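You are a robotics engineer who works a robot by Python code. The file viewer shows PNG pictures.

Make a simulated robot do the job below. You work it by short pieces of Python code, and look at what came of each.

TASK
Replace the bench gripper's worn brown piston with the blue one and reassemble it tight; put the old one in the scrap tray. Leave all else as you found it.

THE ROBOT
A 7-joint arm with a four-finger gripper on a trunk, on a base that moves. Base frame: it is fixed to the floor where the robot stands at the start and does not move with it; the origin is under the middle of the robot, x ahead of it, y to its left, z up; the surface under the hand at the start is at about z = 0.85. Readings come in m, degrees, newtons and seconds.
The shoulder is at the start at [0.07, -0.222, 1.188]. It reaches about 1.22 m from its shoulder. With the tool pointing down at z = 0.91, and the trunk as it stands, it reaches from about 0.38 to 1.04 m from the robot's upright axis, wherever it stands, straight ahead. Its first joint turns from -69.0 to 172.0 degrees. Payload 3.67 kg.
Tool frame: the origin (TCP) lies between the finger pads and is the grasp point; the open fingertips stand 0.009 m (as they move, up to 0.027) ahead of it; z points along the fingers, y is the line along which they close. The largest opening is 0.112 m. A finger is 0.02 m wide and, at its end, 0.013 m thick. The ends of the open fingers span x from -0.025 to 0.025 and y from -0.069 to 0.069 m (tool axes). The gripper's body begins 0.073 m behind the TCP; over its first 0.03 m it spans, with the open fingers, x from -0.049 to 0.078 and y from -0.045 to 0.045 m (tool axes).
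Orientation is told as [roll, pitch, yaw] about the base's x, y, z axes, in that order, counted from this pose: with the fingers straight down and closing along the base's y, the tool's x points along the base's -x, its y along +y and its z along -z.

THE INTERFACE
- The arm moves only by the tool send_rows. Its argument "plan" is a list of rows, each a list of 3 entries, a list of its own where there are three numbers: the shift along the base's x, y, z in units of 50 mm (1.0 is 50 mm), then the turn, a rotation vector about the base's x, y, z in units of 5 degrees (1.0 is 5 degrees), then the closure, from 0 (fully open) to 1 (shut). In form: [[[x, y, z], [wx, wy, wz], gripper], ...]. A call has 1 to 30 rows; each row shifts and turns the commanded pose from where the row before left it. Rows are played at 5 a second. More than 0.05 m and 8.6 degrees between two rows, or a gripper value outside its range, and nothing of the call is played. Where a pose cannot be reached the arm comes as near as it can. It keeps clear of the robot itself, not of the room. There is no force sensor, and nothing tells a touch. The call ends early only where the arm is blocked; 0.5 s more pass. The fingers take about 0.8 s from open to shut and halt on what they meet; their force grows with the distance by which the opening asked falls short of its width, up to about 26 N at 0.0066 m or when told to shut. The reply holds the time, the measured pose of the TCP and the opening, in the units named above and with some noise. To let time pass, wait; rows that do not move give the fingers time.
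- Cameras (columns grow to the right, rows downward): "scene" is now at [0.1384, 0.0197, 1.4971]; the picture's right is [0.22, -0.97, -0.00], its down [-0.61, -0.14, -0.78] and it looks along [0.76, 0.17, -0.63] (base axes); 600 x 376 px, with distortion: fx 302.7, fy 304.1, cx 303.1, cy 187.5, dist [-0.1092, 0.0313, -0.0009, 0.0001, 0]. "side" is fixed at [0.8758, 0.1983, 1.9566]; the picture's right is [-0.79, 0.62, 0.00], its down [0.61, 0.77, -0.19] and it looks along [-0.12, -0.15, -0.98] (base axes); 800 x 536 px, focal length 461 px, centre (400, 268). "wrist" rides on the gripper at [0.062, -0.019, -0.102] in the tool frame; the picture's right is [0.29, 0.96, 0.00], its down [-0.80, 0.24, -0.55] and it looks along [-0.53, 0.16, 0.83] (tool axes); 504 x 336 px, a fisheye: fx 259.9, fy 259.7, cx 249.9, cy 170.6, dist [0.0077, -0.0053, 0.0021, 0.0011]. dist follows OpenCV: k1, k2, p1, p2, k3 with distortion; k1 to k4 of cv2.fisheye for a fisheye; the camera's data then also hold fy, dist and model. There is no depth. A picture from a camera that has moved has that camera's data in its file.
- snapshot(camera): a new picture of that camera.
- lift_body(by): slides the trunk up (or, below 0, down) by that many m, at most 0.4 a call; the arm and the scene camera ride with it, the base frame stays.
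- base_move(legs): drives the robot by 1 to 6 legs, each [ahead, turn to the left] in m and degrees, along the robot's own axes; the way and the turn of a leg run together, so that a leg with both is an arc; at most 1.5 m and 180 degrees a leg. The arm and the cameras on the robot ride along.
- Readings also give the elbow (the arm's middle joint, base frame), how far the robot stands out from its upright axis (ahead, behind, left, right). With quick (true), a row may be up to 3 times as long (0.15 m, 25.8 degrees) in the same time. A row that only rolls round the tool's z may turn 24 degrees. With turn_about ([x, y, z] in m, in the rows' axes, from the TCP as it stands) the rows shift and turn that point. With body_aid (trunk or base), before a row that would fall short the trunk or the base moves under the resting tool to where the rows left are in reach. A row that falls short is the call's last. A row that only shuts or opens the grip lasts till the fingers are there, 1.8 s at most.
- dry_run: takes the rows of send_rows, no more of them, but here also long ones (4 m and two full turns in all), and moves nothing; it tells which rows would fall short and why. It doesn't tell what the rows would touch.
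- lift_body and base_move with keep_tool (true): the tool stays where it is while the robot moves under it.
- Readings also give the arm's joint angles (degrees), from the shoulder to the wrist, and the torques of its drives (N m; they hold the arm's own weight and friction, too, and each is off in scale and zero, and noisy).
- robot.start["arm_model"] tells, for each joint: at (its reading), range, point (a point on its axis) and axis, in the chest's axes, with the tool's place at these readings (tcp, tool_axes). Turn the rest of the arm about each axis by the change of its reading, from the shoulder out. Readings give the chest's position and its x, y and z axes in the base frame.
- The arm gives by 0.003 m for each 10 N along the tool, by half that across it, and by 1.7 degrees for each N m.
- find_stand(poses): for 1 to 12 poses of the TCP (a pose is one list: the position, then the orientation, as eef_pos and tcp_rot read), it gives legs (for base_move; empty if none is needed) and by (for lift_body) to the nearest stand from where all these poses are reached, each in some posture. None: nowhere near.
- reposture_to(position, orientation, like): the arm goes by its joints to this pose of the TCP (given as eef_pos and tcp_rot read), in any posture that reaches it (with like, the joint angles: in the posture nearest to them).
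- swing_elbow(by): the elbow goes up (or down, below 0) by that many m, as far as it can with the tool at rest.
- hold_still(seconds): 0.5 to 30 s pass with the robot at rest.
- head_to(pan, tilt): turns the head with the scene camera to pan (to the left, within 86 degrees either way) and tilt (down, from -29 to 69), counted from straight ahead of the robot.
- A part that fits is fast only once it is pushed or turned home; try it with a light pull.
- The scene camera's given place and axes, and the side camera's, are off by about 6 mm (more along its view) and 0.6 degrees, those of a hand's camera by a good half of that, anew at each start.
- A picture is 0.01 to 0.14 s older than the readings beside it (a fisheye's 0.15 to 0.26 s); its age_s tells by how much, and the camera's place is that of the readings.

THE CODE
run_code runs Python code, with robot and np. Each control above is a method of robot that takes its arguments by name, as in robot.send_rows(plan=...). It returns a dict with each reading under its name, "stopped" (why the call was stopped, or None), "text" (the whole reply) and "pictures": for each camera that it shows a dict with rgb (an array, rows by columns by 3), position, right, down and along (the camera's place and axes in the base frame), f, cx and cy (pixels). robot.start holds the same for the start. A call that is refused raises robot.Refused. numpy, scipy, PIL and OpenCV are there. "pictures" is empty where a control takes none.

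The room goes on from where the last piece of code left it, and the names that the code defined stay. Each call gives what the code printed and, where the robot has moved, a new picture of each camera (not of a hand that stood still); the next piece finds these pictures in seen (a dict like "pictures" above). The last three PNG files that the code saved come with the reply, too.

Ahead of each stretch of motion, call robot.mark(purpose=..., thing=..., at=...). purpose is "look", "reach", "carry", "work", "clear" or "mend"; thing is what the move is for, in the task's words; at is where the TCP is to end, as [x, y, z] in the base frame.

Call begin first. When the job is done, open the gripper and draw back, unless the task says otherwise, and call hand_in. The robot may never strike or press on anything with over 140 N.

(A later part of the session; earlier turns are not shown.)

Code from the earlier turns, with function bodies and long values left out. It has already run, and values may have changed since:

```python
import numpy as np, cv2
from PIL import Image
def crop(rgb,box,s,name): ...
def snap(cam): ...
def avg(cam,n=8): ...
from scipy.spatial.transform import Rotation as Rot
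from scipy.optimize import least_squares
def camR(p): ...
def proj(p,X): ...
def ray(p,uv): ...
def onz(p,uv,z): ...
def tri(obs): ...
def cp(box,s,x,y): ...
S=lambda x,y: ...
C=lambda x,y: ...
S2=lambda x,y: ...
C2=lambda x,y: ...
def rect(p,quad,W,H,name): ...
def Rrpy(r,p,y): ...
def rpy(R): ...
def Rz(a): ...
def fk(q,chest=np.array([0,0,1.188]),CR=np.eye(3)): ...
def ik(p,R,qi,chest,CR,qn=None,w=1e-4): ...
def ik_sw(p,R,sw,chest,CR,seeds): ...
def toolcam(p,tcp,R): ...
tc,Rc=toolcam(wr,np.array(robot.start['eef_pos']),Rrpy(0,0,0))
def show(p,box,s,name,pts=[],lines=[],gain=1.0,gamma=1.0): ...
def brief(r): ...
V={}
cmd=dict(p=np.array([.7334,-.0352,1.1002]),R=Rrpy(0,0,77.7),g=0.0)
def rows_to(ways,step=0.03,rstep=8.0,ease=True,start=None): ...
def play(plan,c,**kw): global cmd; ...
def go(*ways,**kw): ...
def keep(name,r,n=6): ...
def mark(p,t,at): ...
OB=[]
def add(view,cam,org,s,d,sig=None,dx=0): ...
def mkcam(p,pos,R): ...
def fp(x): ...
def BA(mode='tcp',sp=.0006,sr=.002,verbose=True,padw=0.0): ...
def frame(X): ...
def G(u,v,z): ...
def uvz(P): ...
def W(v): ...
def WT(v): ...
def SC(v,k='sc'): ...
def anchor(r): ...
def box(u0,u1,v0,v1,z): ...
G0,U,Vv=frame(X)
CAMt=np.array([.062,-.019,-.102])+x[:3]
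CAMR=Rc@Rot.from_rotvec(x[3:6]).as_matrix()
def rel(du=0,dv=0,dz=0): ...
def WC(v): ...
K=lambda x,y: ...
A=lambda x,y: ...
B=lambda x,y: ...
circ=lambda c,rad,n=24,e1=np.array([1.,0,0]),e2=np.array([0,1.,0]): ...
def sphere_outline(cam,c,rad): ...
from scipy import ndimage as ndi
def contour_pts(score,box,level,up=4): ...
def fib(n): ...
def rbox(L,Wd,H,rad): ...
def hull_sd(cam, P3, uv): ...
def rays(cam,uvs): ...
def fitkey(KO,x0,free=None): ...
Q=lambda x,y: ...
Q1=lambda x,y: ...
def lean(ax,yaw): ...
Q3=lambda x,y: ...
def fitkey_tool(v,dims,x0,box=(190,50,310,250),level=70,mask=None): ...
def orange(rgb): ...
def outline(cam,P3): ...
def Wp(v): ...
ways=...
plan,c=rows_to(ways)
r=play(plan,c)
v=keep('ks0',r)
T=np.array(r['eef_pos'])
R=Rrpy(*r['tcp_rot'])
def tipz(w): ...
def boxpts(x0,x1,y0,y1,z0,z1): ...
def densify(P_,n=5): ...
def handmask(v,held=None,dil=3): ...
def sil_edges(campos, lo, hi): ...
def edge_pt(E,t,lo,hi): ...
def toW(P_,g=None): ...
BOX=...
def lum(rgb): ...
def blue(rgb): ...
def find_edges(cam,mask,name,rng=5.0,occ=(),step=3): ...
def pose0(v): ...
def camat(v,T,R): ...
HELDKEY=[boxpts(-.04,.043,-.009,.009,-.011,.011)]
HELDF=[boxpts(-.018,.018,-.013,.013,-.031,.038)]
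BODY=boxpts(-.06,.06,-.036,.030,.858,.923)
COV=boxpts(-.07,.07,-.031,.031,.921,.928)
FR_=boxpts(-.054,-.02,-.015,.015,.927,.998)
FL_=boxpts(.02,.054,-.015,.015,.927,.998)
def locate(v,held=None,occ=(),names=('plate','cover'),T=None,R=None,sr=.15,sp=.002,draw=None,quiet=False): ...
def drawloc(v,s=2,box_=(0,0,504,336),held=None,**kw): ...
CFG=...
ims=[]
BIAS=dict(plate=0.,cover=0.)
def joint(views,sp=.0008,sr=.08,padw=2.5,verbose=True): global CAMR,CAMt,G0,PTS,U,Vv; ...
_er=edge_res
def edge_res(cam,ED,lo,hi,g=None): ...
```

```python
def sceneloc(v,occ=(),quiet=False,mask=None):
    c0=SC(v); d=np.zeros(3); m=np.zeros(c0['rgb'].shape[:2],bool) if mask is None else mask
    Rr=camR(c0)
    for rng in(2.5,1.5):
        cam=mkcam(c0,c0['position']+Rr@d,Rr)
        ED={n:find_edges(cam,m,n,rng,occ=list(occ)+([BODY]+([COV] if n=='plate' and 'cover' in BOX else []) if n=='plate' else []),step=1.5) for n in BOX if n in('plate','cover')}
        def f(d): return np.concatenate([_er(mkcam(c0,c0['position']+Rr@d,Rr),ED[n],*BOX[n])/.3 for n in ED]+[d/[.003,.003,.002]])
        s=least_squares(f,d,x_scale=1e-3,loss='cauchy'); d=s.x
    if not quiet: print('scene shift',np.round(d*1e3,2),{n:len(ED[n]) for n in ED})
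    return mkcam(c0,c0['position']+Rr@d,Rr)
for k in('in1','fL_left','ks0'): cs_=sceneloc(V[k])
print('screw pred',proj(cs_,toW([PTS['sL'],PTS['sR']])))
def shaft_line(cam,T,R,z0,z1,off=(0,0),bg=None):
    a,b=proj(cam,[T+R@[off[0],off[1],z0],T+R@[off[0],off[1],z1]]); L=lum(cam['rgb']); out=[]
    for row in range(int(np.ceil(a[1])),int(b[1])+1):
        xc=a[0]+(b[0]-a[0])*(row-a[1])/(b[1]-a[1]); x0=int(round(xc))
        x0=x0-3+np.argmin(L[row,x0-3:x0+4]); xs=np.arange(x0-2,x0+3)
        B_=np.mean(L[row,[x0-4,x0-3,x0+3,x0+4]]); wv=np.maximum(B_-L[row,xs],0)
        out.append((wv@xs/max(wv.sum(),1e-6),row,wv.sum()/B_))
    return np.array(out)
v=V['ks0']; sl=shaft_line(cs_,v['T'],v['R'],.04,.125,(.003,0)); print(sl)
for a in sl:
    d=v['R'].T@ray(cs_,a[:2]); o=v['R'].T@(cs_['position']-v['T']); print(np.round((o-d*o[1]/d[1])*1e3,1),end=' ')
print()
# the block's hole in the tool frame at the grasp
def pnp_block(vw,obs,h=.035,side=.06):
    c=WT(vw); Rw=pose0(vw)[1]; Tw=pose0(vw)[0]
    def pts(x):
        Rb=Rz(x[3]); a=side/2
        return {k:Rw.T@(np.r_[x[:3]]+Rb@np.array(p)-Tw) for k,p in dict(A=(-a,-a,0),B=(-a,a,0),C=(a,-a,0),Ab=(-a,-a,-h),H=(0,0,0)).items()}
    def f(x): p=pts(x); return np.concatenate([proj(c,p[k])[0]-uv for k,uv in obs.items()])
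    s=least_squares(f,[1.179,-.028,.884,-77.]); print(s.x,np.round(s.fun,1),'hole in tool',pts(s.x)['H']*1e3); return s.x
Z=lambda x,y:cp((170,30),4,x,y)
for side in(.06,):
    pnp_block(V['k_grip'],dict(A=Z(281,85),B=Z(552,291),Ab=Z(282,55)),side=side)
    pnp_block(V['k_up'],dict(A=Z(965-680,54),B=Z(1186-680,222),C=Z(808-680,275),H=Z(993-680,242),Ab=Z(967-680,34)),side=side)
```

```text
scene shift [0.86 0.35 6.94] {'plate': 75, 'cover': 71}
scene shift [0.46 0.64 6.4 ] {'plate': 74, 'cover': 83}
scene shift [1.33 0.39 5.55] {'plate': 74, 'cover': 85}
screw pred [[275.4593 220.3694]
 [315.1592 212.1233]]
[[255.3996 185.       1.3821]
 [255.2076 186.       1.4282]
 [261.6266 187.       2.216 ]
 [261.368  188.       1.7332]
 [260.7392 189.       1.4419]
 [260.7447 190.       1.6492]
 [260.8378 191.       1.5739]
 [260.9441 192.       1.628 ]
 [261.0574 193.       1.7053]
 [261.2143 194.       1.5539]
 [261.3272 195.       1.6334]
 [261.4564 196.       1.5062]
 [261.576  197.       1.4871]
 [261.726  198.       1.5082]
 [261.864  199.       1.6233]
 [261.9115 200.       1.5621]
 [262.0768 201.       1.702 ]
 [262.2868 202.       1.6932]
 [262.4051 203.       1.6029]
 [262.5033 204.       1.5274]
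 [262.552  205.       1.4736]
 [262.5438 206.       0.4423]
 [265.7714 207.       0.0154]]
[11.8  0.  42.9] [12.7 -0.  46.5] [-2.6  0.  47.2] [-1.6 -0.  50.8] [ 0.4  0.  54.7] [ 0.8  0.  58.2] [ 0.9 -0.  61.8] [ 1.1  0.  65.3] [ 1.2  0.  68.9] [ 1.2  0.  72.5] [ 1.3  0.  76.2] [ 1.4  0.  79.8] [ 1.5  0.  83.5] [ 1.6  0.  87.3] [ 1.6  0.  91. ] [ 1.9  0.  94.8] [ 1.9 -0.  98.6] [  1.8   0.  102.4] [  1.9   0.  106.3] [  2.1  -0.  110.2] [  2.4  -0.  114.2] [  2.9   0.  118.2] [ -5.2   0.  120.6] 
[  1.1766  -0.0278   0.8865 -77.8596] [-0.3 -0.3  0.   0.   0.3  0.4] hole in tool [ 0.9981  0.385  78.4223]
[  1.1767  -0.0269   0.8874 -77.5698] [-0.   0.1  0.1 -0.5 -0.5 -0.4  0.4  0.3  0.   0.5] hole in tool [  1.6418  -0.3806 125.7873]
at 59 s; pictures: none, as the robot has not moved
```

```python
TIP=np.array([.002,0,.113])
SL=toW(PTS['sL'])[0]; SR=toW(PTS['sR'])[0]
def retrim(v,w=1.0):
    d=(v['T']-cmd['p'])*w; cmd['p']=cmd['p']+d; print('trim',np.round(d*1e3,2))
retrim(V['ks0'])
def tcp_for(tip,yaw): return np.array(tip)-Rrpy(0,0,yaw)@TIP
mark('carry','T-handle hex key to the left screw',tcp_for(SL,-12))
r=go((tcp_for(SL+[0,0,.008],-12),-12,None,.01)); v=keep('ks1',r)
locate(v,HELDKEY); cs_=sceneloc(v,occ=[boxpts(.03,.065,-.03,.05,.927,.935)])
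Image.fromarray(drawloc(v,3,(100,0,400,250),HELDKEY)).save('a.png')
show(cs_,(245,175,305,235),16,'b.png',pts=[v['T']+v['R']@TIP,SL])
sl=shaft_line(cs_,v['T'],v['R'],.04,.12,(.002,0)); print(sl)
for a in sl:
    d=v['R'].T@ray(cs_,a[:2]); o=v['R'].T@(cs_['position']-v['T']); print(np.round((o+d*(.0015-o[0])/d[0])*1e3,1),end=' ')
```

```text
trim [2.51 1.74 1.53]
t 61.9 rows 14 cmd [0.7322 0.0838 1.0544] [  0.   0. -12.] err mm [-1.1 -0.8 -1.4] deg [0.  0.1 0.1] open 0.0154 q [149   3  15 127 -24 -25  63] tq [32.99, 7.63, 1.09, -3.98, -0.33, -0.57, -0.01] chest z 1.2692
located uvz [  46.58  -22.01 1054.62] rpy [  0.02  -0.16 -14.23] d(read) [-2.4  0.7  1.1] sd [0.35 0.48 0.51] n {'plate': 57, 'cover': 64} med 0.06
scene shift [1.85 0.35 7.  ] {'plate': 74, 'cover': 56}
[[274.7957 202.       0.949 ]
 [274.831  203.       0.8182]
 [274.8457 204.       1.1948]
 [274.9753 205.       1.6076]
 [274.8079 206.       1.6503]
 [274.3665 207.       2.0556]
 [274.5846 208.       1.715 ]
 [274.5747 209.       0.8191]
 [274.736  210.       1.3044]
 [274.9581 211.       1.0249]
 [275.1179 212.       1.0295]
 [275.2021 213.       0.6876]
 [275.0163 214.       0.4566]
 [275.1211 215.       0.5386]
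 [275.035  216.       0.4137]
 [279.133  217.       1.8259]
 [275.4252 218.       0.7204]
 [275.563  219.       0.8976]
 [279.     220.       0.461 ]
 [279.0339 221.       1.1116]]
[ 1.5 -4.3 42.8] [ 1.5 -4.1 46.5] [ 1.5 -3.9 50.3] [ 1.5 -3.9 54. ] [ 1.5 -3.2 58. ] [ 1.5 -1.8 62.1] [ 1.5 -2.  65.9] [ 1.5 -1.7 69.8] [ 1.5 -1.8 73.7] [ 1.5 -2.1 77.6] [ 1.5 -2.2 81.5] [ 1.5 -2.1 85.5] [ 1.5 -1.3 89.7] [ 1.5 -1.2 93.8] [ 1.5 -0.7 98.1] [  1.5 -11.   99.3] [  1.5  -1.1 106.3] [  1.5  -1.1 110.4] [  1.5  -9.9 112.2] [  1.5  -9.7 116.5]
at 62 s; pictures: scene, wrist, side, a.png, b.png
```

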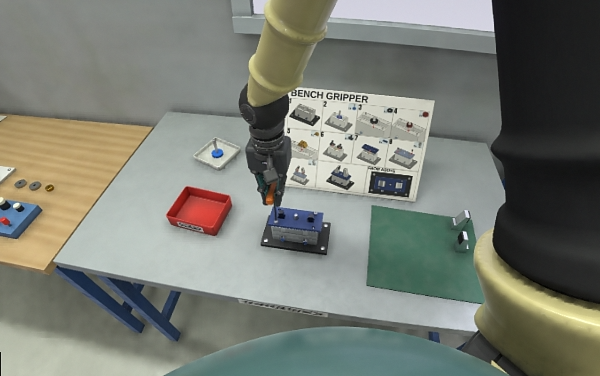

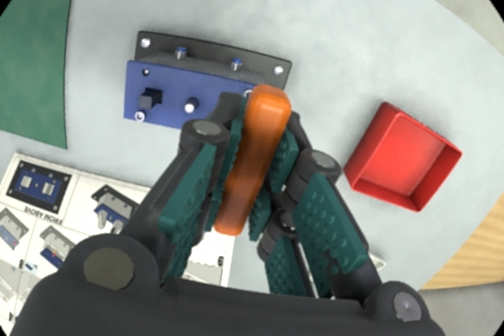

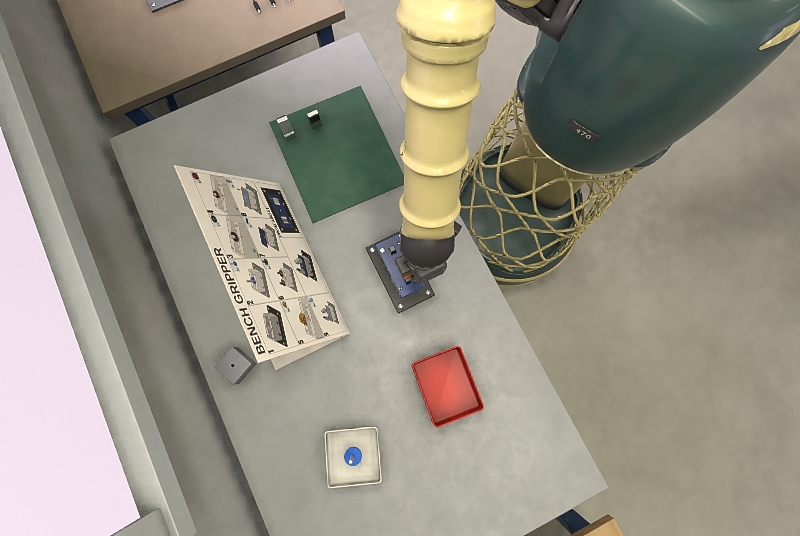

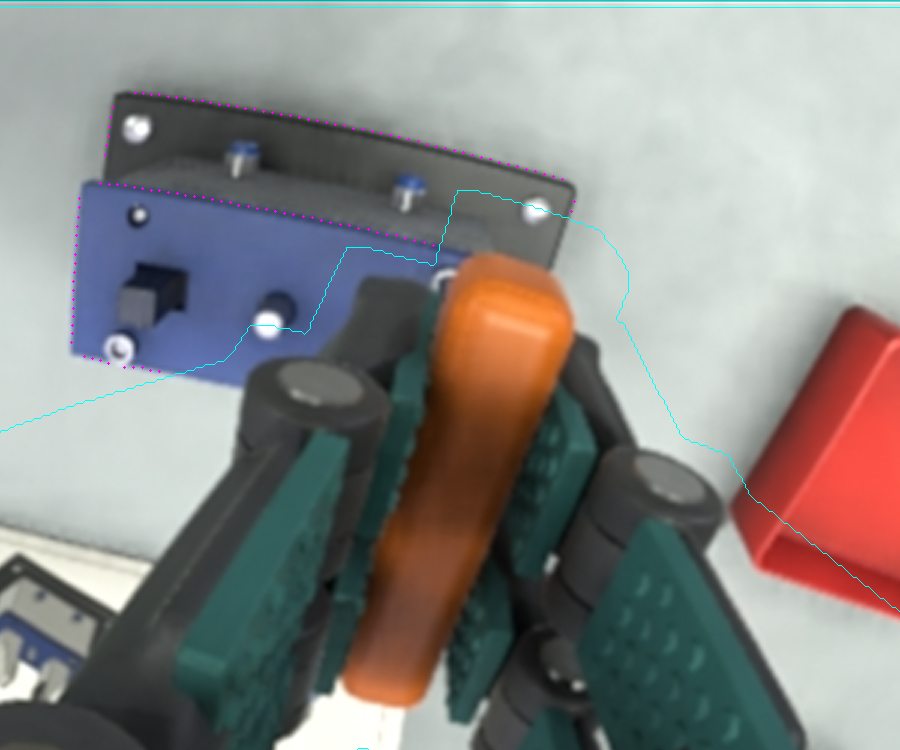

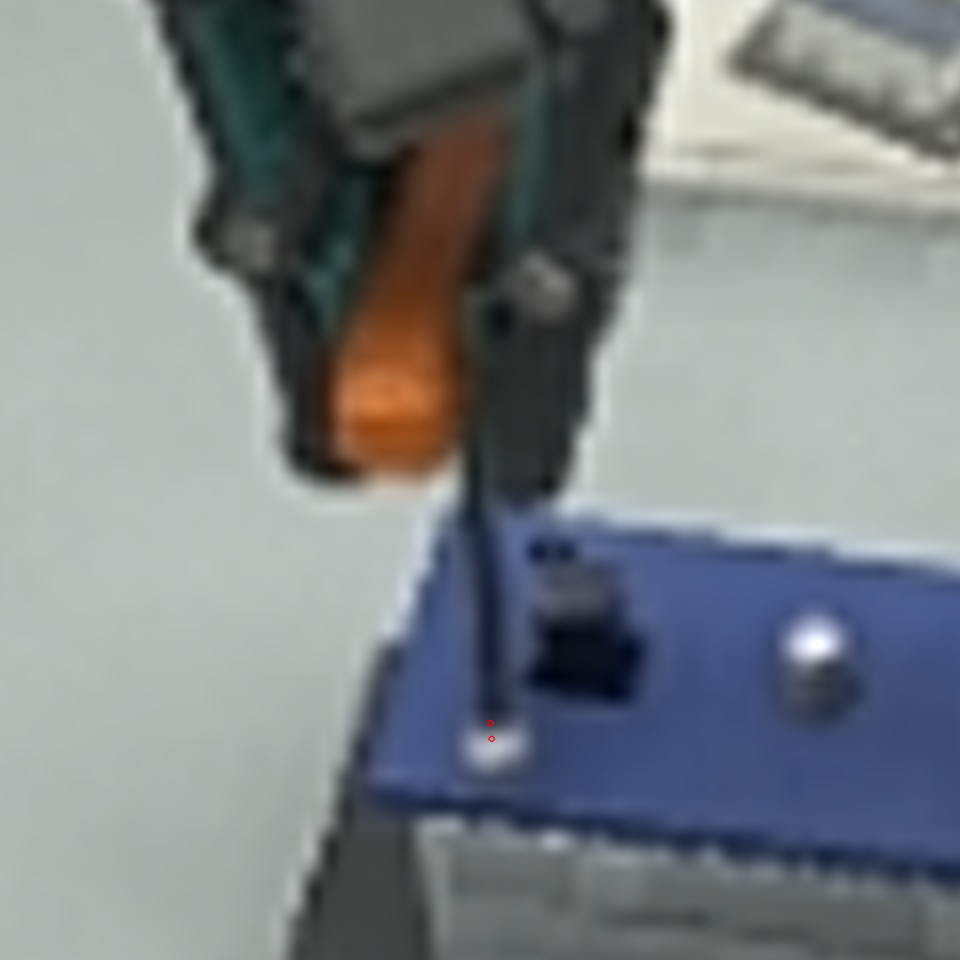

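```python
def keep(name,r=None,n=6,settle=True):
    if settle: r=robot.hold_still(seconds=0.5)
    V[name]=dict(r={k:v for k,v in r.items() if k not in('pictures','text')},w=avg('wrist',n),sc=avg('scene',4),sd=avg('side',2),cmd=dict(cmd))
    return V[name]
v=keep('ks1b'); print(uvz(v['r']['eef_pos']),v['r']['tcp_rot'],'cmd',uvz(cmd['p']))
locate(v,HELDKEY); cs_=sceneloc(v,occ=[boxpts(.03,.065,-.03,.05,.927,.935)])
cam=camat(v,v['T'],v['R'])
show(cam,(120,20,310,140),7,'a.png',pts=[toW(PTS[k])[0] for k in PTS]+[v['T']+v['R']@TIP])
a=show(cs_,(265,195,290,230),24,None); b=show(V['fL_left']['sc'],(265,195,290,230),24,None)
Image.fromarray(np.hstack([a,b])).save('b.png')
```

```text
[ 0.0465 -0.0196  1.053 ] [0.0, 0.1, -12.0] cmd [ 0.0477 -0.0189  1.0544]
located uvz [  46.27  -21.76 1054.16] rpy [  0.02  -0.14 -12.  ] d(read) [-2.3  0.6  0.6] sd [0.33 0.46 0.51] n {'plate': 58, 'cover': 67} med 0.07
scene shift [1.53 0.29 6.84] {'plate': 74, 'cover': 56}
at 62 s; pictures: scene, wrist, side, a.png, b.png
```

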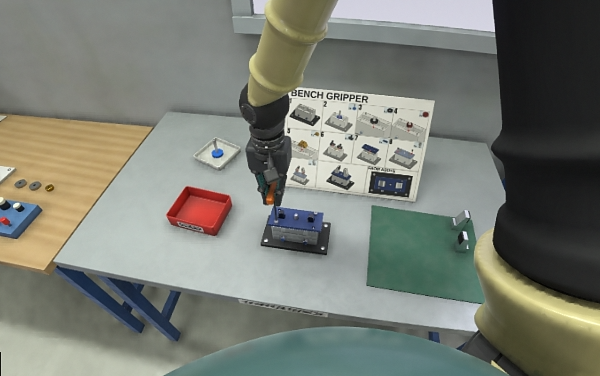

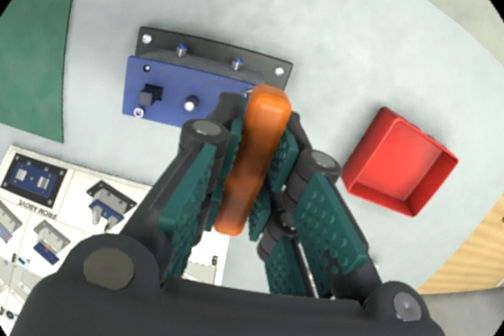

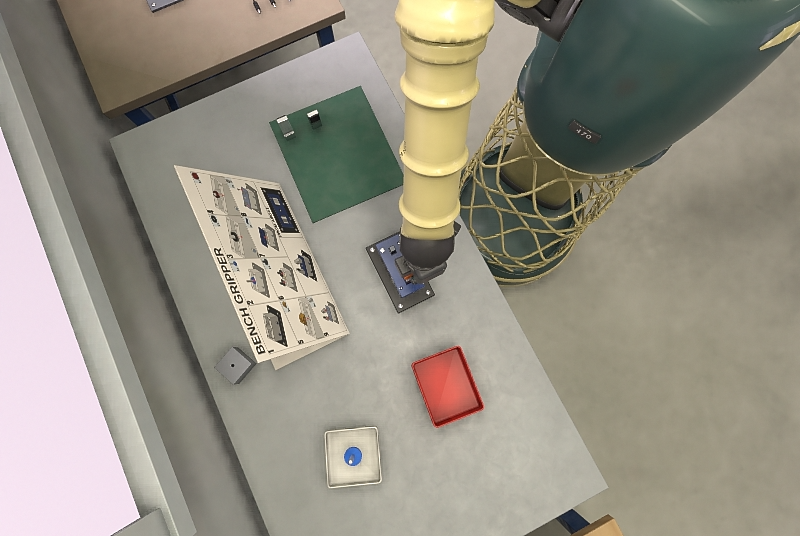

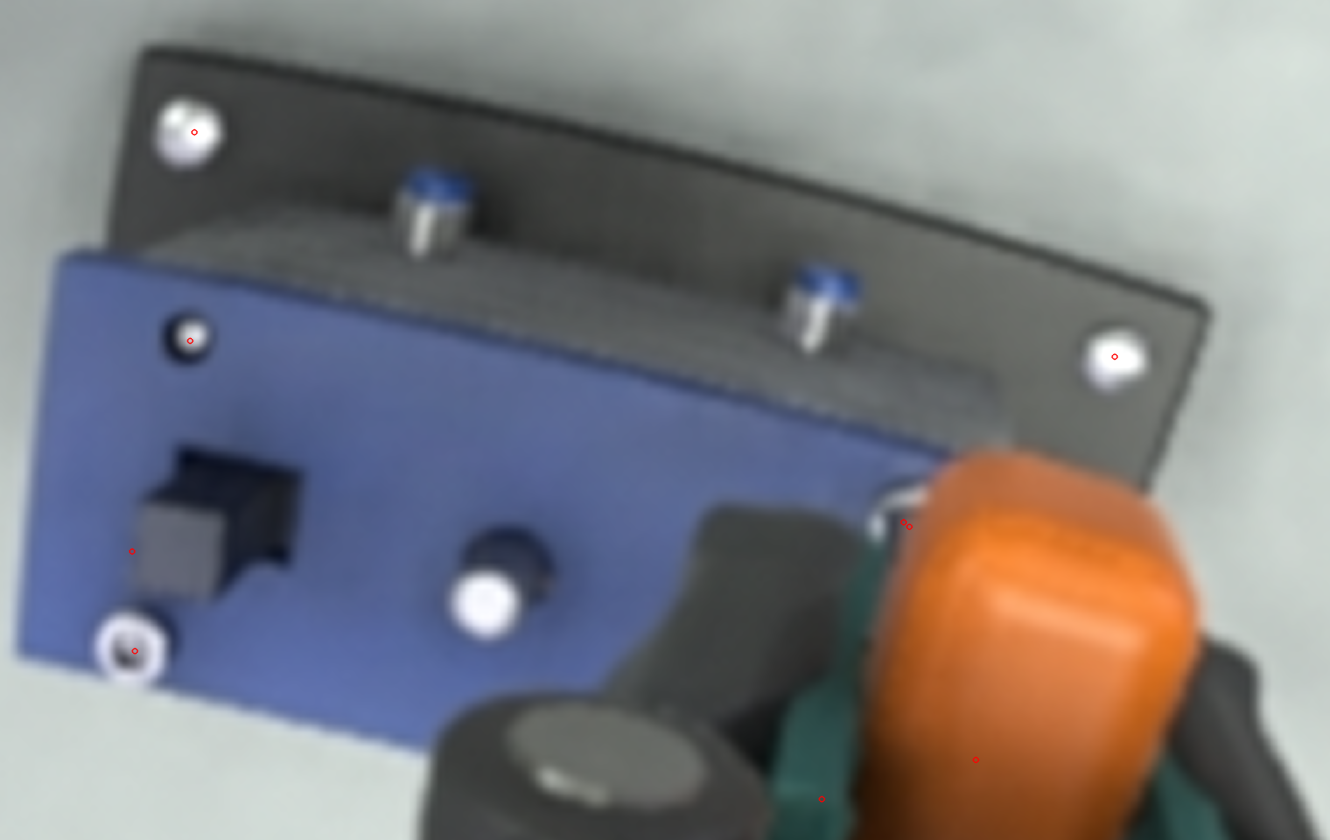

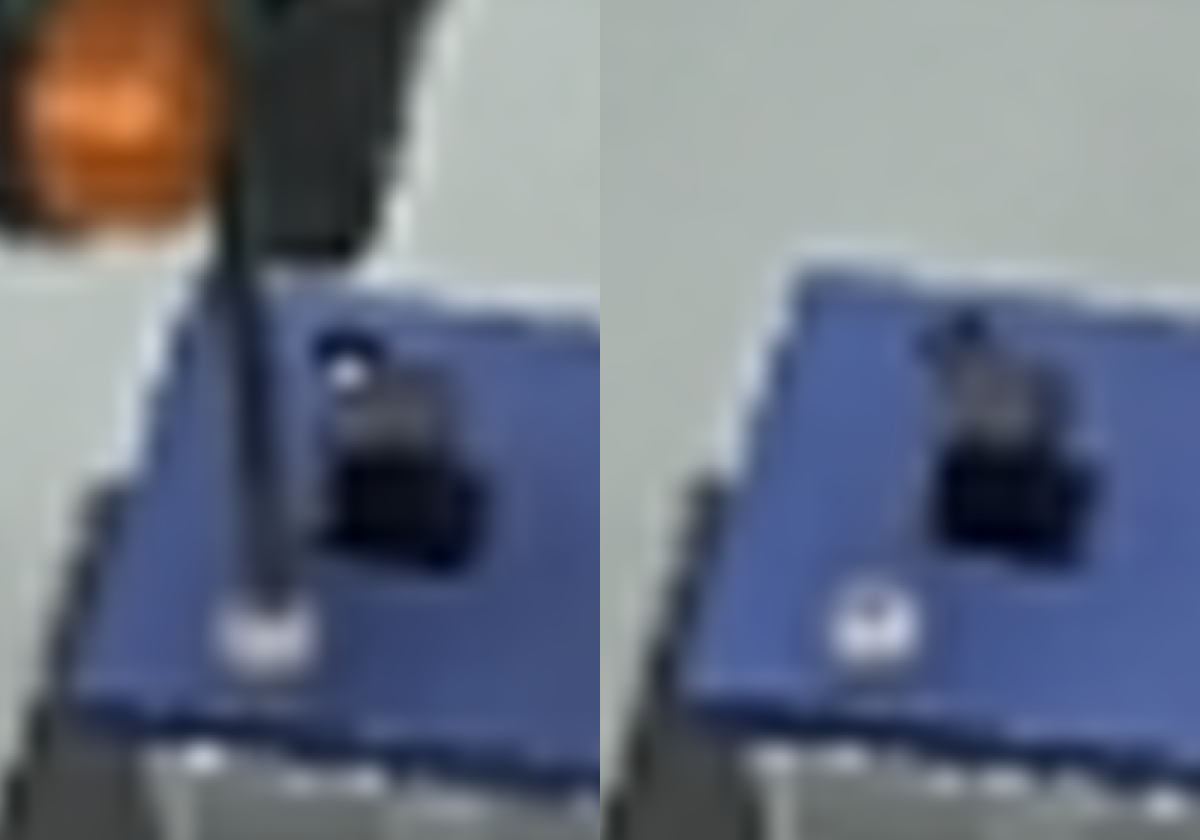

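```python
add('ks1b','w',(120,20),7,dict(bFR=(189,133),bFL=(1115,359),sR=(131,650),dR=(188,338)))
LAG={'in2','fR_pre','fR_pull','fR_up','in3','fL_pre','ks0'}
import inspect
def joint(views,sp=.0009,sr=.08,padw=2.5,verbose=True):
    global G0,U,Vv,CAMt,CAMR,PTS
    yaw0=np.arctan2(U[1],U[0]); P0={k:pose0(V[k]) for k in views}
    pl,cv_=BOX['plate'],BOX['cover']
    m0=np.r_[G0[:2],yaw0,pl[1],pl[0][2],cv_[1],cv_[0][2],BIAS['plate'],BIAS['cover'],.0772,.0374,.8595,.048,.021,.932,.927]
    def model(m):
        u_=np.array([np.cos(m[2]),np.sin(m[2]),0]); g=(np.r_[m[:2],0],u_,np.array([u_[1],-u_[0],0]))
        B_=dict(plate=(np.r_[-m[3:5],m[6]],m[3:6]),cover=(np.r_[-m[7:9],m[10]],m[7:10]))
        bu,bv,bz,su,sv,sz,dz=m[13:20]
        pts=dict(bBL=(bu,bv,bz),bBR=(-bu,bv,bz),bFL=(bu,-bv,bz),bFR=(-bu,-bv,bz),sR=(-su,sv,sz),sL=(su,-sv,sz),dR=(-su,-sv,dz),dL=(su,sv,dz))
        return g,B_,dict(plate=m[11],cover=m[12]),pts
    nm=len(m0)
    def f(x):
        ct=x[:3]; cr=Rc@Rot.from_rotvec(x[3:6]).as_matrix(); m=x[6:6+nm]; g,B_,bi,pts=model(m); res=[]
        for i,k in enumerate(views):
            d=x[6+nm+6*i:12+nm+6*i]; R=Rot.from_rotvec(d[3:]).as_matrix()@P0[k][1]; c=mkcam(V[k]['w'],P0[k][0]+d[:3]+R@ct,R@cr)
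            for n,E in V[k]['ED'].items():
                if n in B_: res.append((_er(c,E,*B_[n],g)+bi[n])/.6)
            L=[o for o in OB if o[0]==k and o[1]=='w' and o[2] in pts]
            if L: res.append((proj(c,toW([pts[o[2]] for o in L],g))-np.array([o[3] for o in L])).ravel()/.3)
            res.append(np.r_[d[:3]/(sp*(2.2 if k in LAG else 1)),np.degrees(d[3:])/sr])
        res.append(padw*fp(x[:6])); res.append([(m[5]-m[6]-.008)/.001,(m[9]-m[10]-.005)/.001,m[11]/.4,m[12]/.4,(m[15]-m[5]-.002)/.002]); res.append(x[3:6]/.006)
        return np.concatenate(res)
    x0=np.r_[CAMt,Rot.from_matrix(Rc.T@CAMR).as_rotvec(),m0,np.zeros(6*len(views))]
    s=least_squares(f,x0,x_scale=np.r_[[1e-3]*17,.2,.2,[1e-3]*(len(x0)-19)],loss='soft_l1',f_scale=2); x=s.x
    sd_=np.sqrt(np.diag(np.linalg.inv(s.jac.T@s.jac)))
    CAMt=x[:3].copy(); CAMR=Rc@Rot.from_rotvec(x[3:6]).as_matrix(); g,B_,bi,PTS=model(x[6:6+nm]); G0,U,Vv=g; BOX.update(B_); BIAS.update(bi)
    print('cost',s.cost,len(s.fun),'cam',CAMt*1e3,np.degrees(x[3:6]),'sd',sd_[:3]*1e3,np.degrees(sd_[3:6])); print('G0',G0,np.degrees(x[8]),BOX,BIAS); print({k:np.round(np.array(PTS[k])*1e3,1) for k in('bBL','sL','dL')})
    for i,k in enumerate(views):
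        d=x[6+nm+6*i:12+nm+6*i]; V[k]['T']=P0[k][0]+d[:3]; V[k]['R']=Rot.from_rotvec(d[3:]).as_matrix()@P0[k][1]
        if verbose: print('  ',k,np.round(d[:3]*1e3,1),np.round(np.degrees(d[3:]),2),'uvz',np.round(uvz(V[k]['T'])*1e3,1),'-read',np.round((V[k]['T']-V[k]['r']['eef_pos'])*1e3,1))
JV=list(CFG)+['ks1b']; joint(JV)
SL=toW(PTS['sL'])[0]; SR=toW(PTS['sR'])[0]
v=V['ks1b']; cs_=sceneloc(v,occ=[boxpts(.03,.065,-.03,.05,.927,.935)])
print('screw pred',proj(cs_,SL),'tip pred',proj(cs_,v['T']+v['R']@TIP),'tip uvz',uvz(v['T']+v['R']@TIP)*1e3)
L=lum(cs_['rgb']); print(np.round(L[205:225,270:282]).astype(int))
print(np.round(lum(V['fL_left']['sc']['rgb'])[216:225,270:282]).astype(int))
sl=shaft_line(cs_,v['T'],v['R'],.07,.11,(.002,0))
for a in sl:
    d=v['R'].T@ray(cs_,a[:2]); o=v['R'].T@(cs_['position']-v['T']); print(np.round((o+d*(.0015-o[0])/d[0])*1e3,1),end=' ')
```

```text
cost 71.41889847462195 1241 cam [ 60.7079 -16.3309 -96.6067] [ 0.4568 -0.109  -0.0449] sd [0.2047 0.1896 0.1918] [0.0939 0.0637 0.0623]
G0 [0.7413 0.0328 0.    ] 78.23841962561625 {'plate': (array([-0.0896, -0.0498,  0.8503]), array([0.0896, 0.0498, 0.8583])), 'cover': (array([-0.0679, -0.0288,  0.923 ]), array([0.0679, 0.0288, 0.9271]))} {'plate': np.float64(0.20814956478107138), 'cover': np.float64(0.23515524777548924)}
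{'bBL': array([ 76.7,  37.2, 860.2]), 'sL': array([ 47.7, -20.9, 933.6]), 'dL': array([ 47.7,  20.9, 927.1])}
   start [-0.2 -0.3  0.1] [-0.03  0.02 -0.  ] uvz [-469.5  114.7 1118.6] -read [ 0.5 -0.2  0.5]
   rep [-0.2  0.8  0.2] [ 0.01 -0.03  0.05] uvz [-299.7 -141.3 1100. ] -read [-0.4  0.3 -0.1]
   in1 [ 0.3  0.6 -0.9] [ 0.03  0.   -0.02] uvz [ -67.4    5.8 1099.1] -read [-0.3  0.8 -0.9]
   in2 [-0.3 -1.6 -0.6] [-0.03  0.01 -0.04] uvz [ -34.2    6.5 1034.7] -read [-0.6 -1.3 -0.6]
   fR_pre [ 1.  -0.3 -0.5] [-0.12  0.03 -0.01] uvz [-37.7  -1.4 965.9] -read [0.7 0.5 0.5]
   fR_grip [ 0.6 -0.4  0.3] [ 0.    0.01 -0.  ] uvz [-36.6  -0.7 965.2] -read [-0.7 -1.   1.2]
   fR_pull [-0.2 -1.1 -1.3] [0.04 0.   0.  ] uvz [-37.6  -0.1 976.5] -read [-1.4 -1.  -0.6]
   fR_up [-0.2  0.9 -1.8] [ 0.  0. -0.] uvz [ -57.2   -0.9 1018.1] -read [-0.8  0.8 -1.9]
   in3 [-0.3 -1.3 -1.2] [ 0.   -0.01  0.01] uvz [  22.     0.2 1038.4] -read [-0.2 -1.2 -1.1]
   fL_pre [-0.2 -0.4  1.8] [ 0.01 -0.03  0.04] uvz [ 39.6  -0.3 966.9] -read [-0.5 -1.2  3.1]
   fL_grip [ 0.3 -0.   0.6] [0.01 0.03 0.03] uvz [ 39.9   0.4 965.7] -read [-0.1 -0.8  1.9]
   ks0 [3.2 0.3 1.2] [ 0.   -0.02 -0.01] uvz [  78.5   -7.4 1087.4] -read [ 3.2 -0.2  1.2]
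   ks1b [-1.5  0.1  0. ] [-0.    0.   -0.02] uvz [  46.3  -21.3 1053.6] -read [-1.4 -0.3  0.6]
scene shift [1.94 0.25 9.15] {'plate': 74, 'cover': 56}
screw pred [[275.2539 220.6296]] tip pred [[275.3781 219.8156]] tip uvz [ 46.3701 -23.271  940.5628]
[[188 182 199 171  39  51  45  37  34  37 145 197]
 [189 191 182 106  40  62 123 107 109 140 205 201]
 [188 197 180  84  49  52 107 114 117 124 128 143]
 [189 198 122  89  64  43  88 115 101  88 110 110]
 [193 203  83  92  72  43  85 112  39  44  41  99]
 [196 177  89  96  79  36  72 106  91 163  77  75]
 [198 120  89  98  87  37  72 105  97  78  71  75]
 [197 112  92  98  86  40  70 102  85  93  86  81]
 [191  95  94  99  88  40  66  98  69  64  57  50]
 [156  96  97  99  86  45  62  95  69  20  17  16]
 [ 92  94  97  97  88  56  64  91  58  16  17  18]
 [ 89  97  98  97  91  62  63  84  63  17  16  17]
 [ 93  97  97  95  90  62  59  63  34  11  11  13]
 [ 97  97  96  93  88  63  55  66  67  59  46  40]
 [ 97  97  95  90  92  73  55  76  72  74  76  80]
 [ 99  97  94  93 123 114  94 124  83  72  76  78]
 [ 98  96  95  97 146 173 177 161  87  73  75  79]
 [ 99  97  94  92 116 147 146 126  79  71  78  79]
 [102 100  96  88  86  91  86  78  72  75  80  82]
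 [ 62  85  70  83  94  82  91  84  76  78  83  83]]
[[ 89 103 106 106 104 102 102 103  74  20  15  16]
 [ 99 105 106 106 103 100 100  94  75  34  16  13]
 [104 107 105 104  98  98 100  97  91  84  88  82]
 [108 108 107 104 104 130 134 122  94  92  96  97]
 [110 107 107 102 118 153 139 180 111  90  96  99]
 [109 109 107 101 125 193 192 193 111  89  97  99]
 [110 110 109 100 107 134 130 121  94  90  99 100]
 [110 113 114 109  97  85  85  88  91  92 100 102]
 [ 56  56  63  79  73  88  99  95 108 101 103 104]]
[ 1.5 -1.7 73.5] [ 1.5 -2.  77.3] [ 1.5 -1.7 81.3] [ 1.5 -1.7 85.3] [ 1.5 -1.3 89.4] [ 1.5 -0.9 93.5] [ 1.5 -1.3 97.5] [  1.5 -10.7  99.5] [  1.5  -2.6 105.5] [  1.5  -2.6 109.7]
at 62 s; pictures: none, as the robot has not moved
```

```python
ims=[show(WT(V[k]),(236,80,262,110),13,None,pts=[TIP,[0,0,.113],[.004,0,.113]],gamma=.8) for k in('k_up','ks0','ks1','ks1b')]
Image.fromarray(np.hstack(ims)).save('a.png')
ims=[show(V['fR_pre']['w'],(198,97,228,127),16,None,gamma=2.5),show(V['in2']['w'],(220,66,250,96),16,None,gamma=2.5),show(V['ks1b']['w'],(124,98,154,128),16,None,gamma=1.5)]
Image.fromarray(np.hstack(ims)).save('b.png')
```

```text
at 62 s; pictures: a.png, b.png
```

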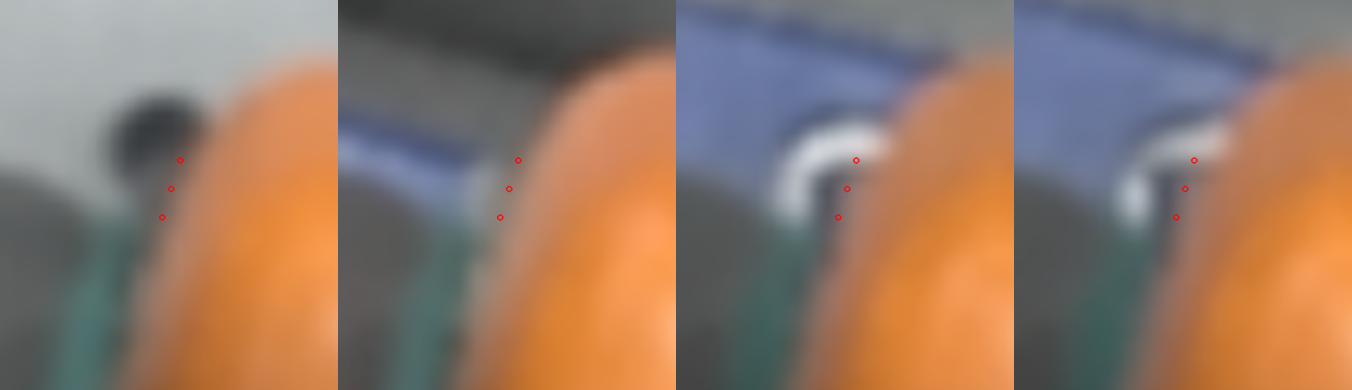

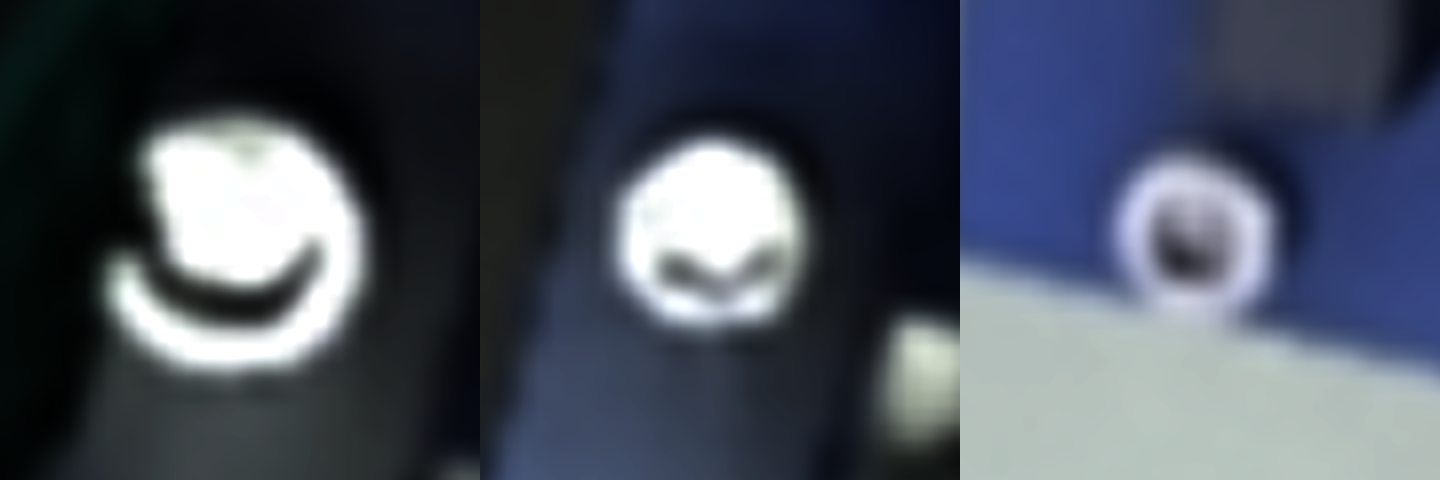

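```python
TIP=np.array([.0021,-.00045,.113])
def tipchk(name,S_,pic=True):
    v=keep(name); locate(v,HELDKEY,quiet=True); t=v['T']+v['R']@TIP; d=uvz(t)-uvz(S_)
    print(name,'tip-screw uvz mm',np.round(d*1e3,2),'rpy',np.round(rpy(v['R']),2),'T-cmd',np.round((uvz(v['T'])-uvz(cmd['p']))*1e3,2),'read-cmd',np.round((uvz(v['r']['eef_pos'])-uvz(cmd['p']))*1e3,1),'n',{n:len(e) for n,e in v['ED'].items()},'tq',v['r']['joint torques'])
    if pic:
        cam=camat(v,v['T'],v['R']); c_=SC(v); s_=np.round(proj(c_,S_)[0]).astype(int)
        a=show(cam,(232,78,268,114),16,None,pts=[t,S_],gamma=.8); b=show(c_,(s_[0]-12,s_[1]-16,s_[0]+12,s_[1]+8),24,None)
        Image.fromarray(np.hstack([a,b])).save('a.png')
    return v,d
v=V['ks1b']; d=uvz(v['T']+v['R']@TIP)-uvz(SL)
mark('work','left cover screw',tcp_for(SL,-12))
r=go((rel(-d[0],-d[1],.002-d[2]),None,None,.002),ease=False)
v,d=tipchk('ks2',SL)
```

```text
t 63.4 rows 3 cmd [0.735  0.0851 1.0494] [  0.   0. -12.] err mm [-1.2 -0.4 -0.9] deg [0. 0. 0.] open 0.0154 q [148   2  15 126 -24 -25  63] tq [35.13, 7.37, 3.18, -3.78, -0.23, -0.47, 0.04] chest z 1.2692
ks2 tip-screw uvz mm [ 0.28 -0.3   2.06] rpy [ -0.01  -0.1  -12.11] T-cmd [-1.43 -2.44 -0.78] read-cmd [-0.8 -1.2 -0.9] n {'plate': 59, 'cover': 69} tq [34.02, 7.03, 3.41, -3.15, -0.38, -0.5, -0.18]
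at 64 s; pictures: scene, wrist, side, a.png
```

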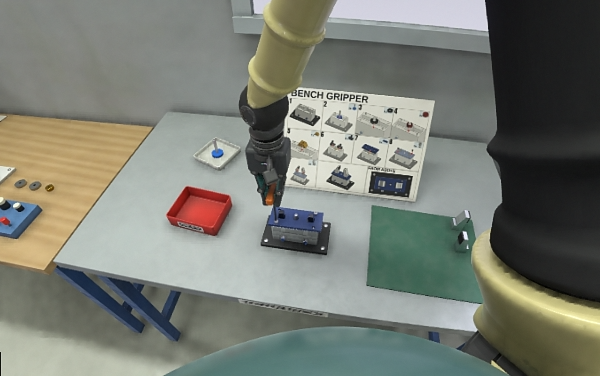

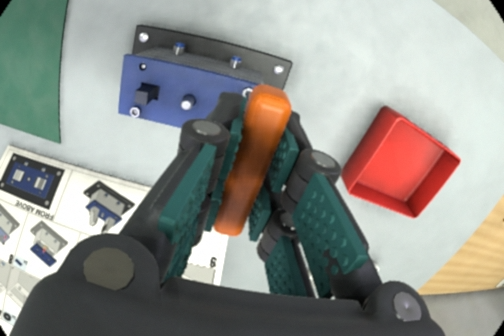

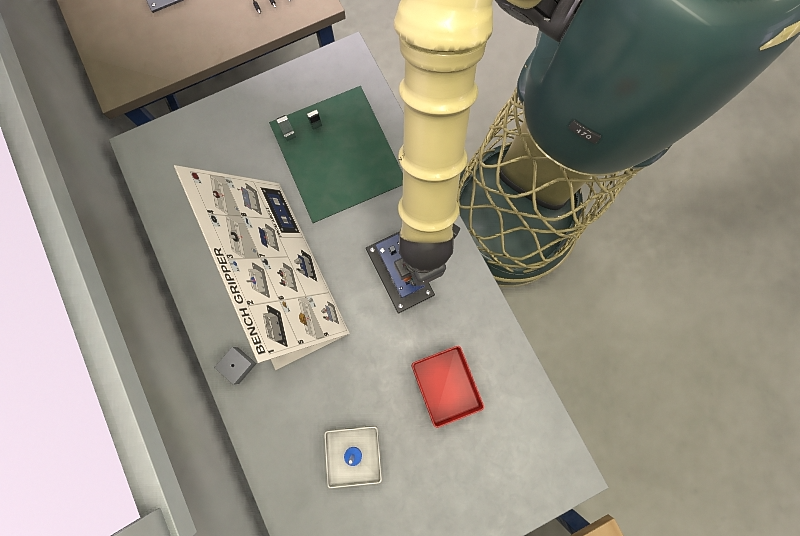

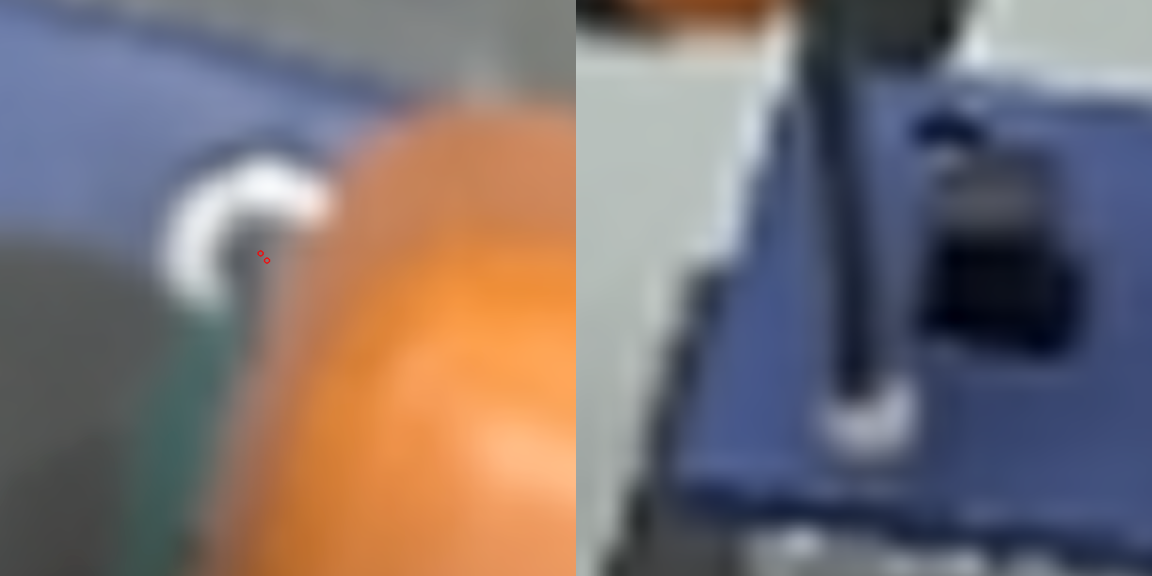

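```python
retrim(v)
r=go((tcp_for(SL-[0,0,.002],-12),None,None,.0015),ease=False)
v,d=tipchk('ks3',SL)
```

```text
trim [-2.68 -0.91 -0.78]
t 64.8 rows 3 cmd [0.7328 0.0838 1.0446] [  0.   0. -12.] err mm [1.2 0.1 0.2] deg [0. 0. 0.] open 0.0154 q [148   2  15 126 -24 -24  63] tq [33.42, 5.63, 2.54, -2.82, -0.09, -0.65, 0.23] chest z 1.2692
ks3 tip-screw uvz mm [-0.11  0.12 -2.24] rpy [  0.05  -0.32 -12.12] T-cmd [-0.22 -0.52 -0.23] read-cmd [0.3 1.1 0.2] n {'plate': 59, 'cover': 70} tq [32.77, 5.46, 3.06, -4.58, -0.11, -0.57, 0.13]
at 65 s; pictures: scene, wrist, side, a.png
```

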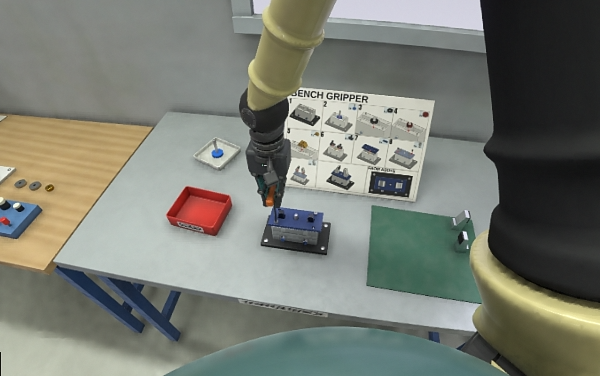

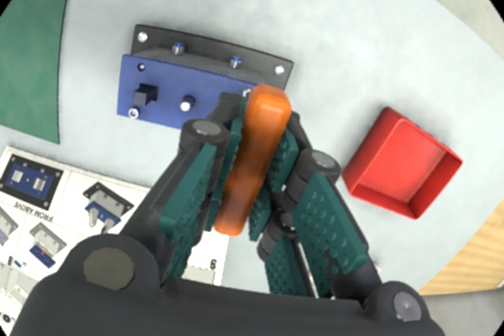

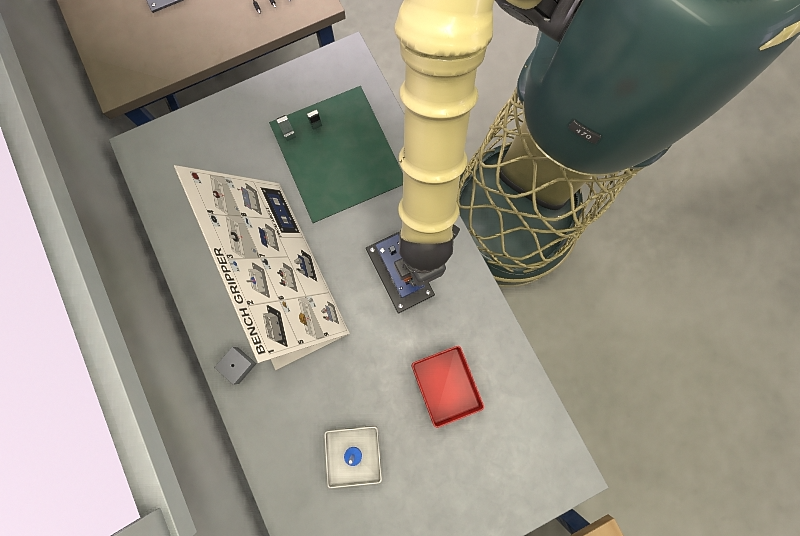

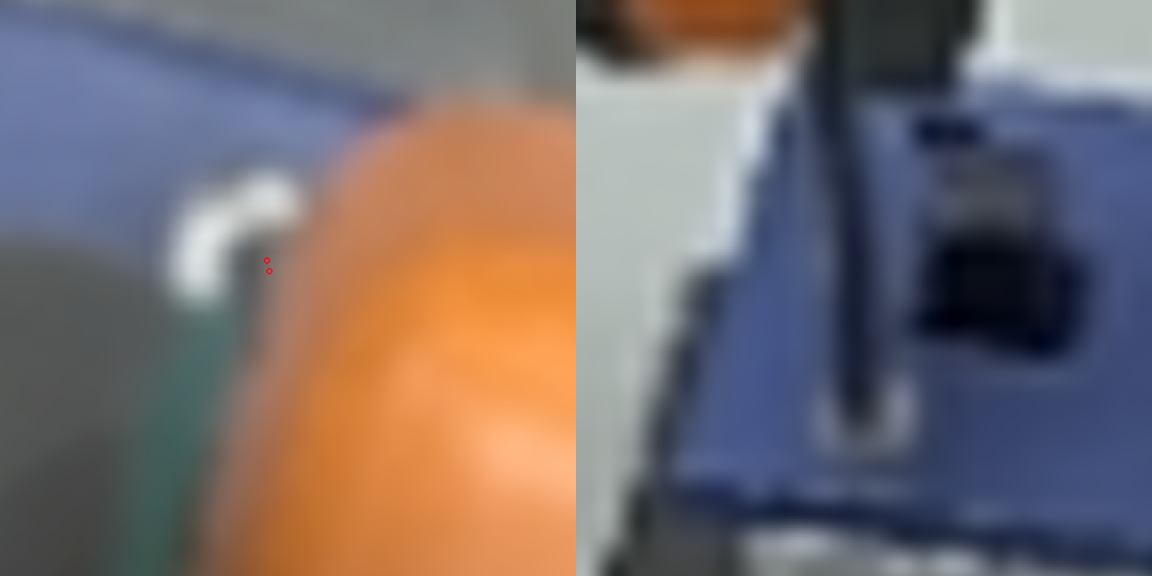

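```python
r=go((tcp_for(SL-[0,0,.005],-12),None,None,.0015),ease=False)
v,d=tipchk('ks4',SL)
```

```text
t 66.0 rows 2 cmd [0.7328 0.0838 1.0416] [  0.   0. -12.] err mm [1.9 0.6 1. ] deg [-0.  -0.2  0. ] open 0.0154 q [148   2  15 126 -24 -24  63] tq [31.6, 7.22, 3.91, -1.03, -0.26, -0.57, -0.07] chest z 1.2692
ks4 tip-screw uvz mm [-0.14  0.19 -4.44] rpy [ -0.07  -0.35 -12.07] T-cmd [-0.   -0.49  0.57] read-cmd [0.9 1.8 1. ] n {'plate': 59, 'cover': 72} tq [33.15, 7.88, 3.49, -1.34, -0.33, -0.56, 0.23]
at 67 s; pictures: scene, wrist, side, a.png
```

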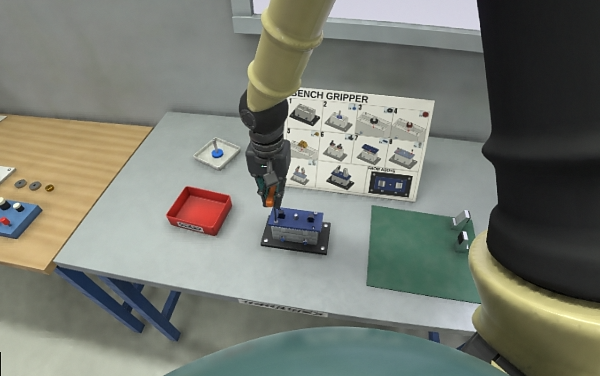

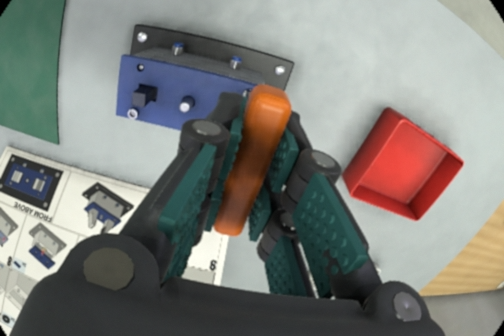

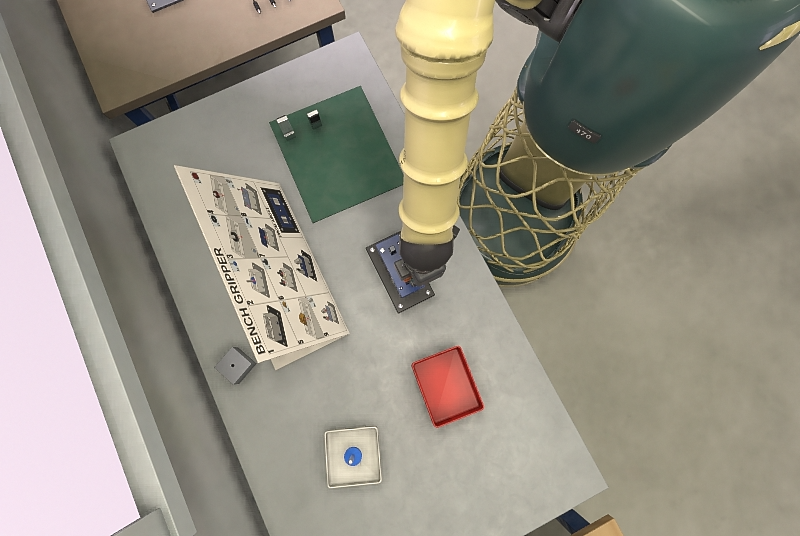

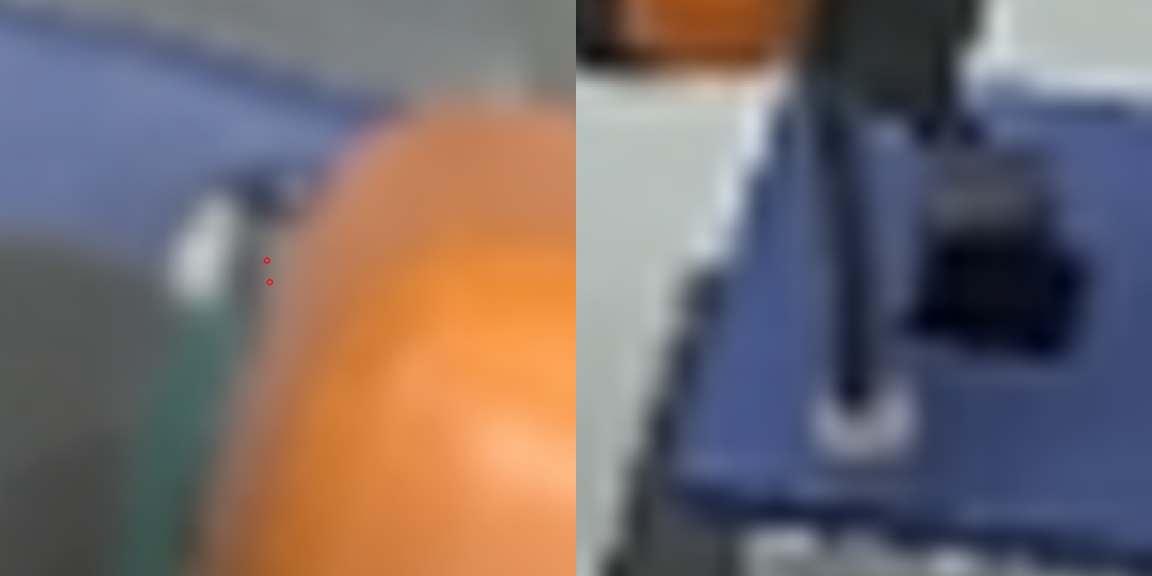

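```python
KS=dict(yaw=-12.0)
def spin_rows(y1,dz=0.0,dxy=(0,0,0),step=8.0,start=None,y0=None,ease=True):
    c=dict(start or cmd); y0=KS['yaw'] if y0 is None else y0
    tip=c['p']+c['R']@TIP; n=max(1,int(np.ceil(abs(y1-y0)/step))); fr=np.ones(n)
    if ease and n>=3: fr=np.r_[.5,fr,.5]
    s=np.cumsum(fr)/fr.sum(); plan=[]; Rs=c['R']; pp=c['p']; yp=y0
    for a in s:
        y=y0+(y1-y0)*a; R=Rz(y-y0)@Rs; p=tip+(np.array(dxy)+[0,0,dz])*a-R@TIP
        plan.append([[float(b) for b in (p-pp)/.05],[0.,0.,float((y-yp)/5)],1.0]); pp=p; yp=y
    return plan,dict(p=pp,R=R,g=1.0)
def spin(y1,**kw):
    plan,c=spin_rows(y1,**kw); r=play(plan,c); KS['yaw']=y1; return r
for y in(4,16,28): r=spin(y,step=6,ease=False)
v,d=tipchk('ks5',SL)
try: print(robot.dry_run(plan=[[[0,0,0],[0,0,4.5],1]]*3,turn_about=[float(a) for a in cmd['R']@TIP])['text'])
except Exception as e: print('ERR',e)
```

```text
t 67.7 rows 3 cmd [0.7327 0.0844 1.0416] [0. 0. 4.] err mm [2.2 0.5 1.1] deg [ 0.1 -0.1  0.3] open 0.0154 q [147   5  16 126 -31 -26  54] tq [32.41, 6.1, 5.98, -3.12, -0.09, -0.31, -0.08] chest z 1.2687
t 68.5 rows 2 cmd [0.7325 0.0849 1.0416] [ 0.  0. 16.] err mm [0.7 0.9 1.2] deg [ 0.1 -0.2  0.2] open 0.0154 q [146   7  18 126 -36 -27  46] tq [32.99, 3.78, 4.9, -0.24, -0.23, -1.0, -0.03] chest z 1.2687
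t 69.2 rows 2 cmd [0.7322 0.0852 1.0416] [ 0.  0. 28.] err mm [-0.6  0.3  1.1] deg [ 0.1 -0.3  0.3] open 0.0154 q [146   9  19 126 -41 -28  39] tq [31.57, 2.65, 4.77, -1.09, -0.28, -0.69, 0.11] chest z 1.2677
ks5 tip-screw uvz mm [ 0.15  0.11 -4.02] rpy [-0.01 -0.37 28.29] T-cmd [-0.3  -0.47  0.99] read-cmd [-0.1 -0.1  1.1] n {'plate': 25, 'cover': 70} tq [32.11, 3.62, 4.89, -1.78, -0.2, -0.72, -0.02]
every row is in reach
at 70 s; pictures: scene, wrist, side, a.png
```

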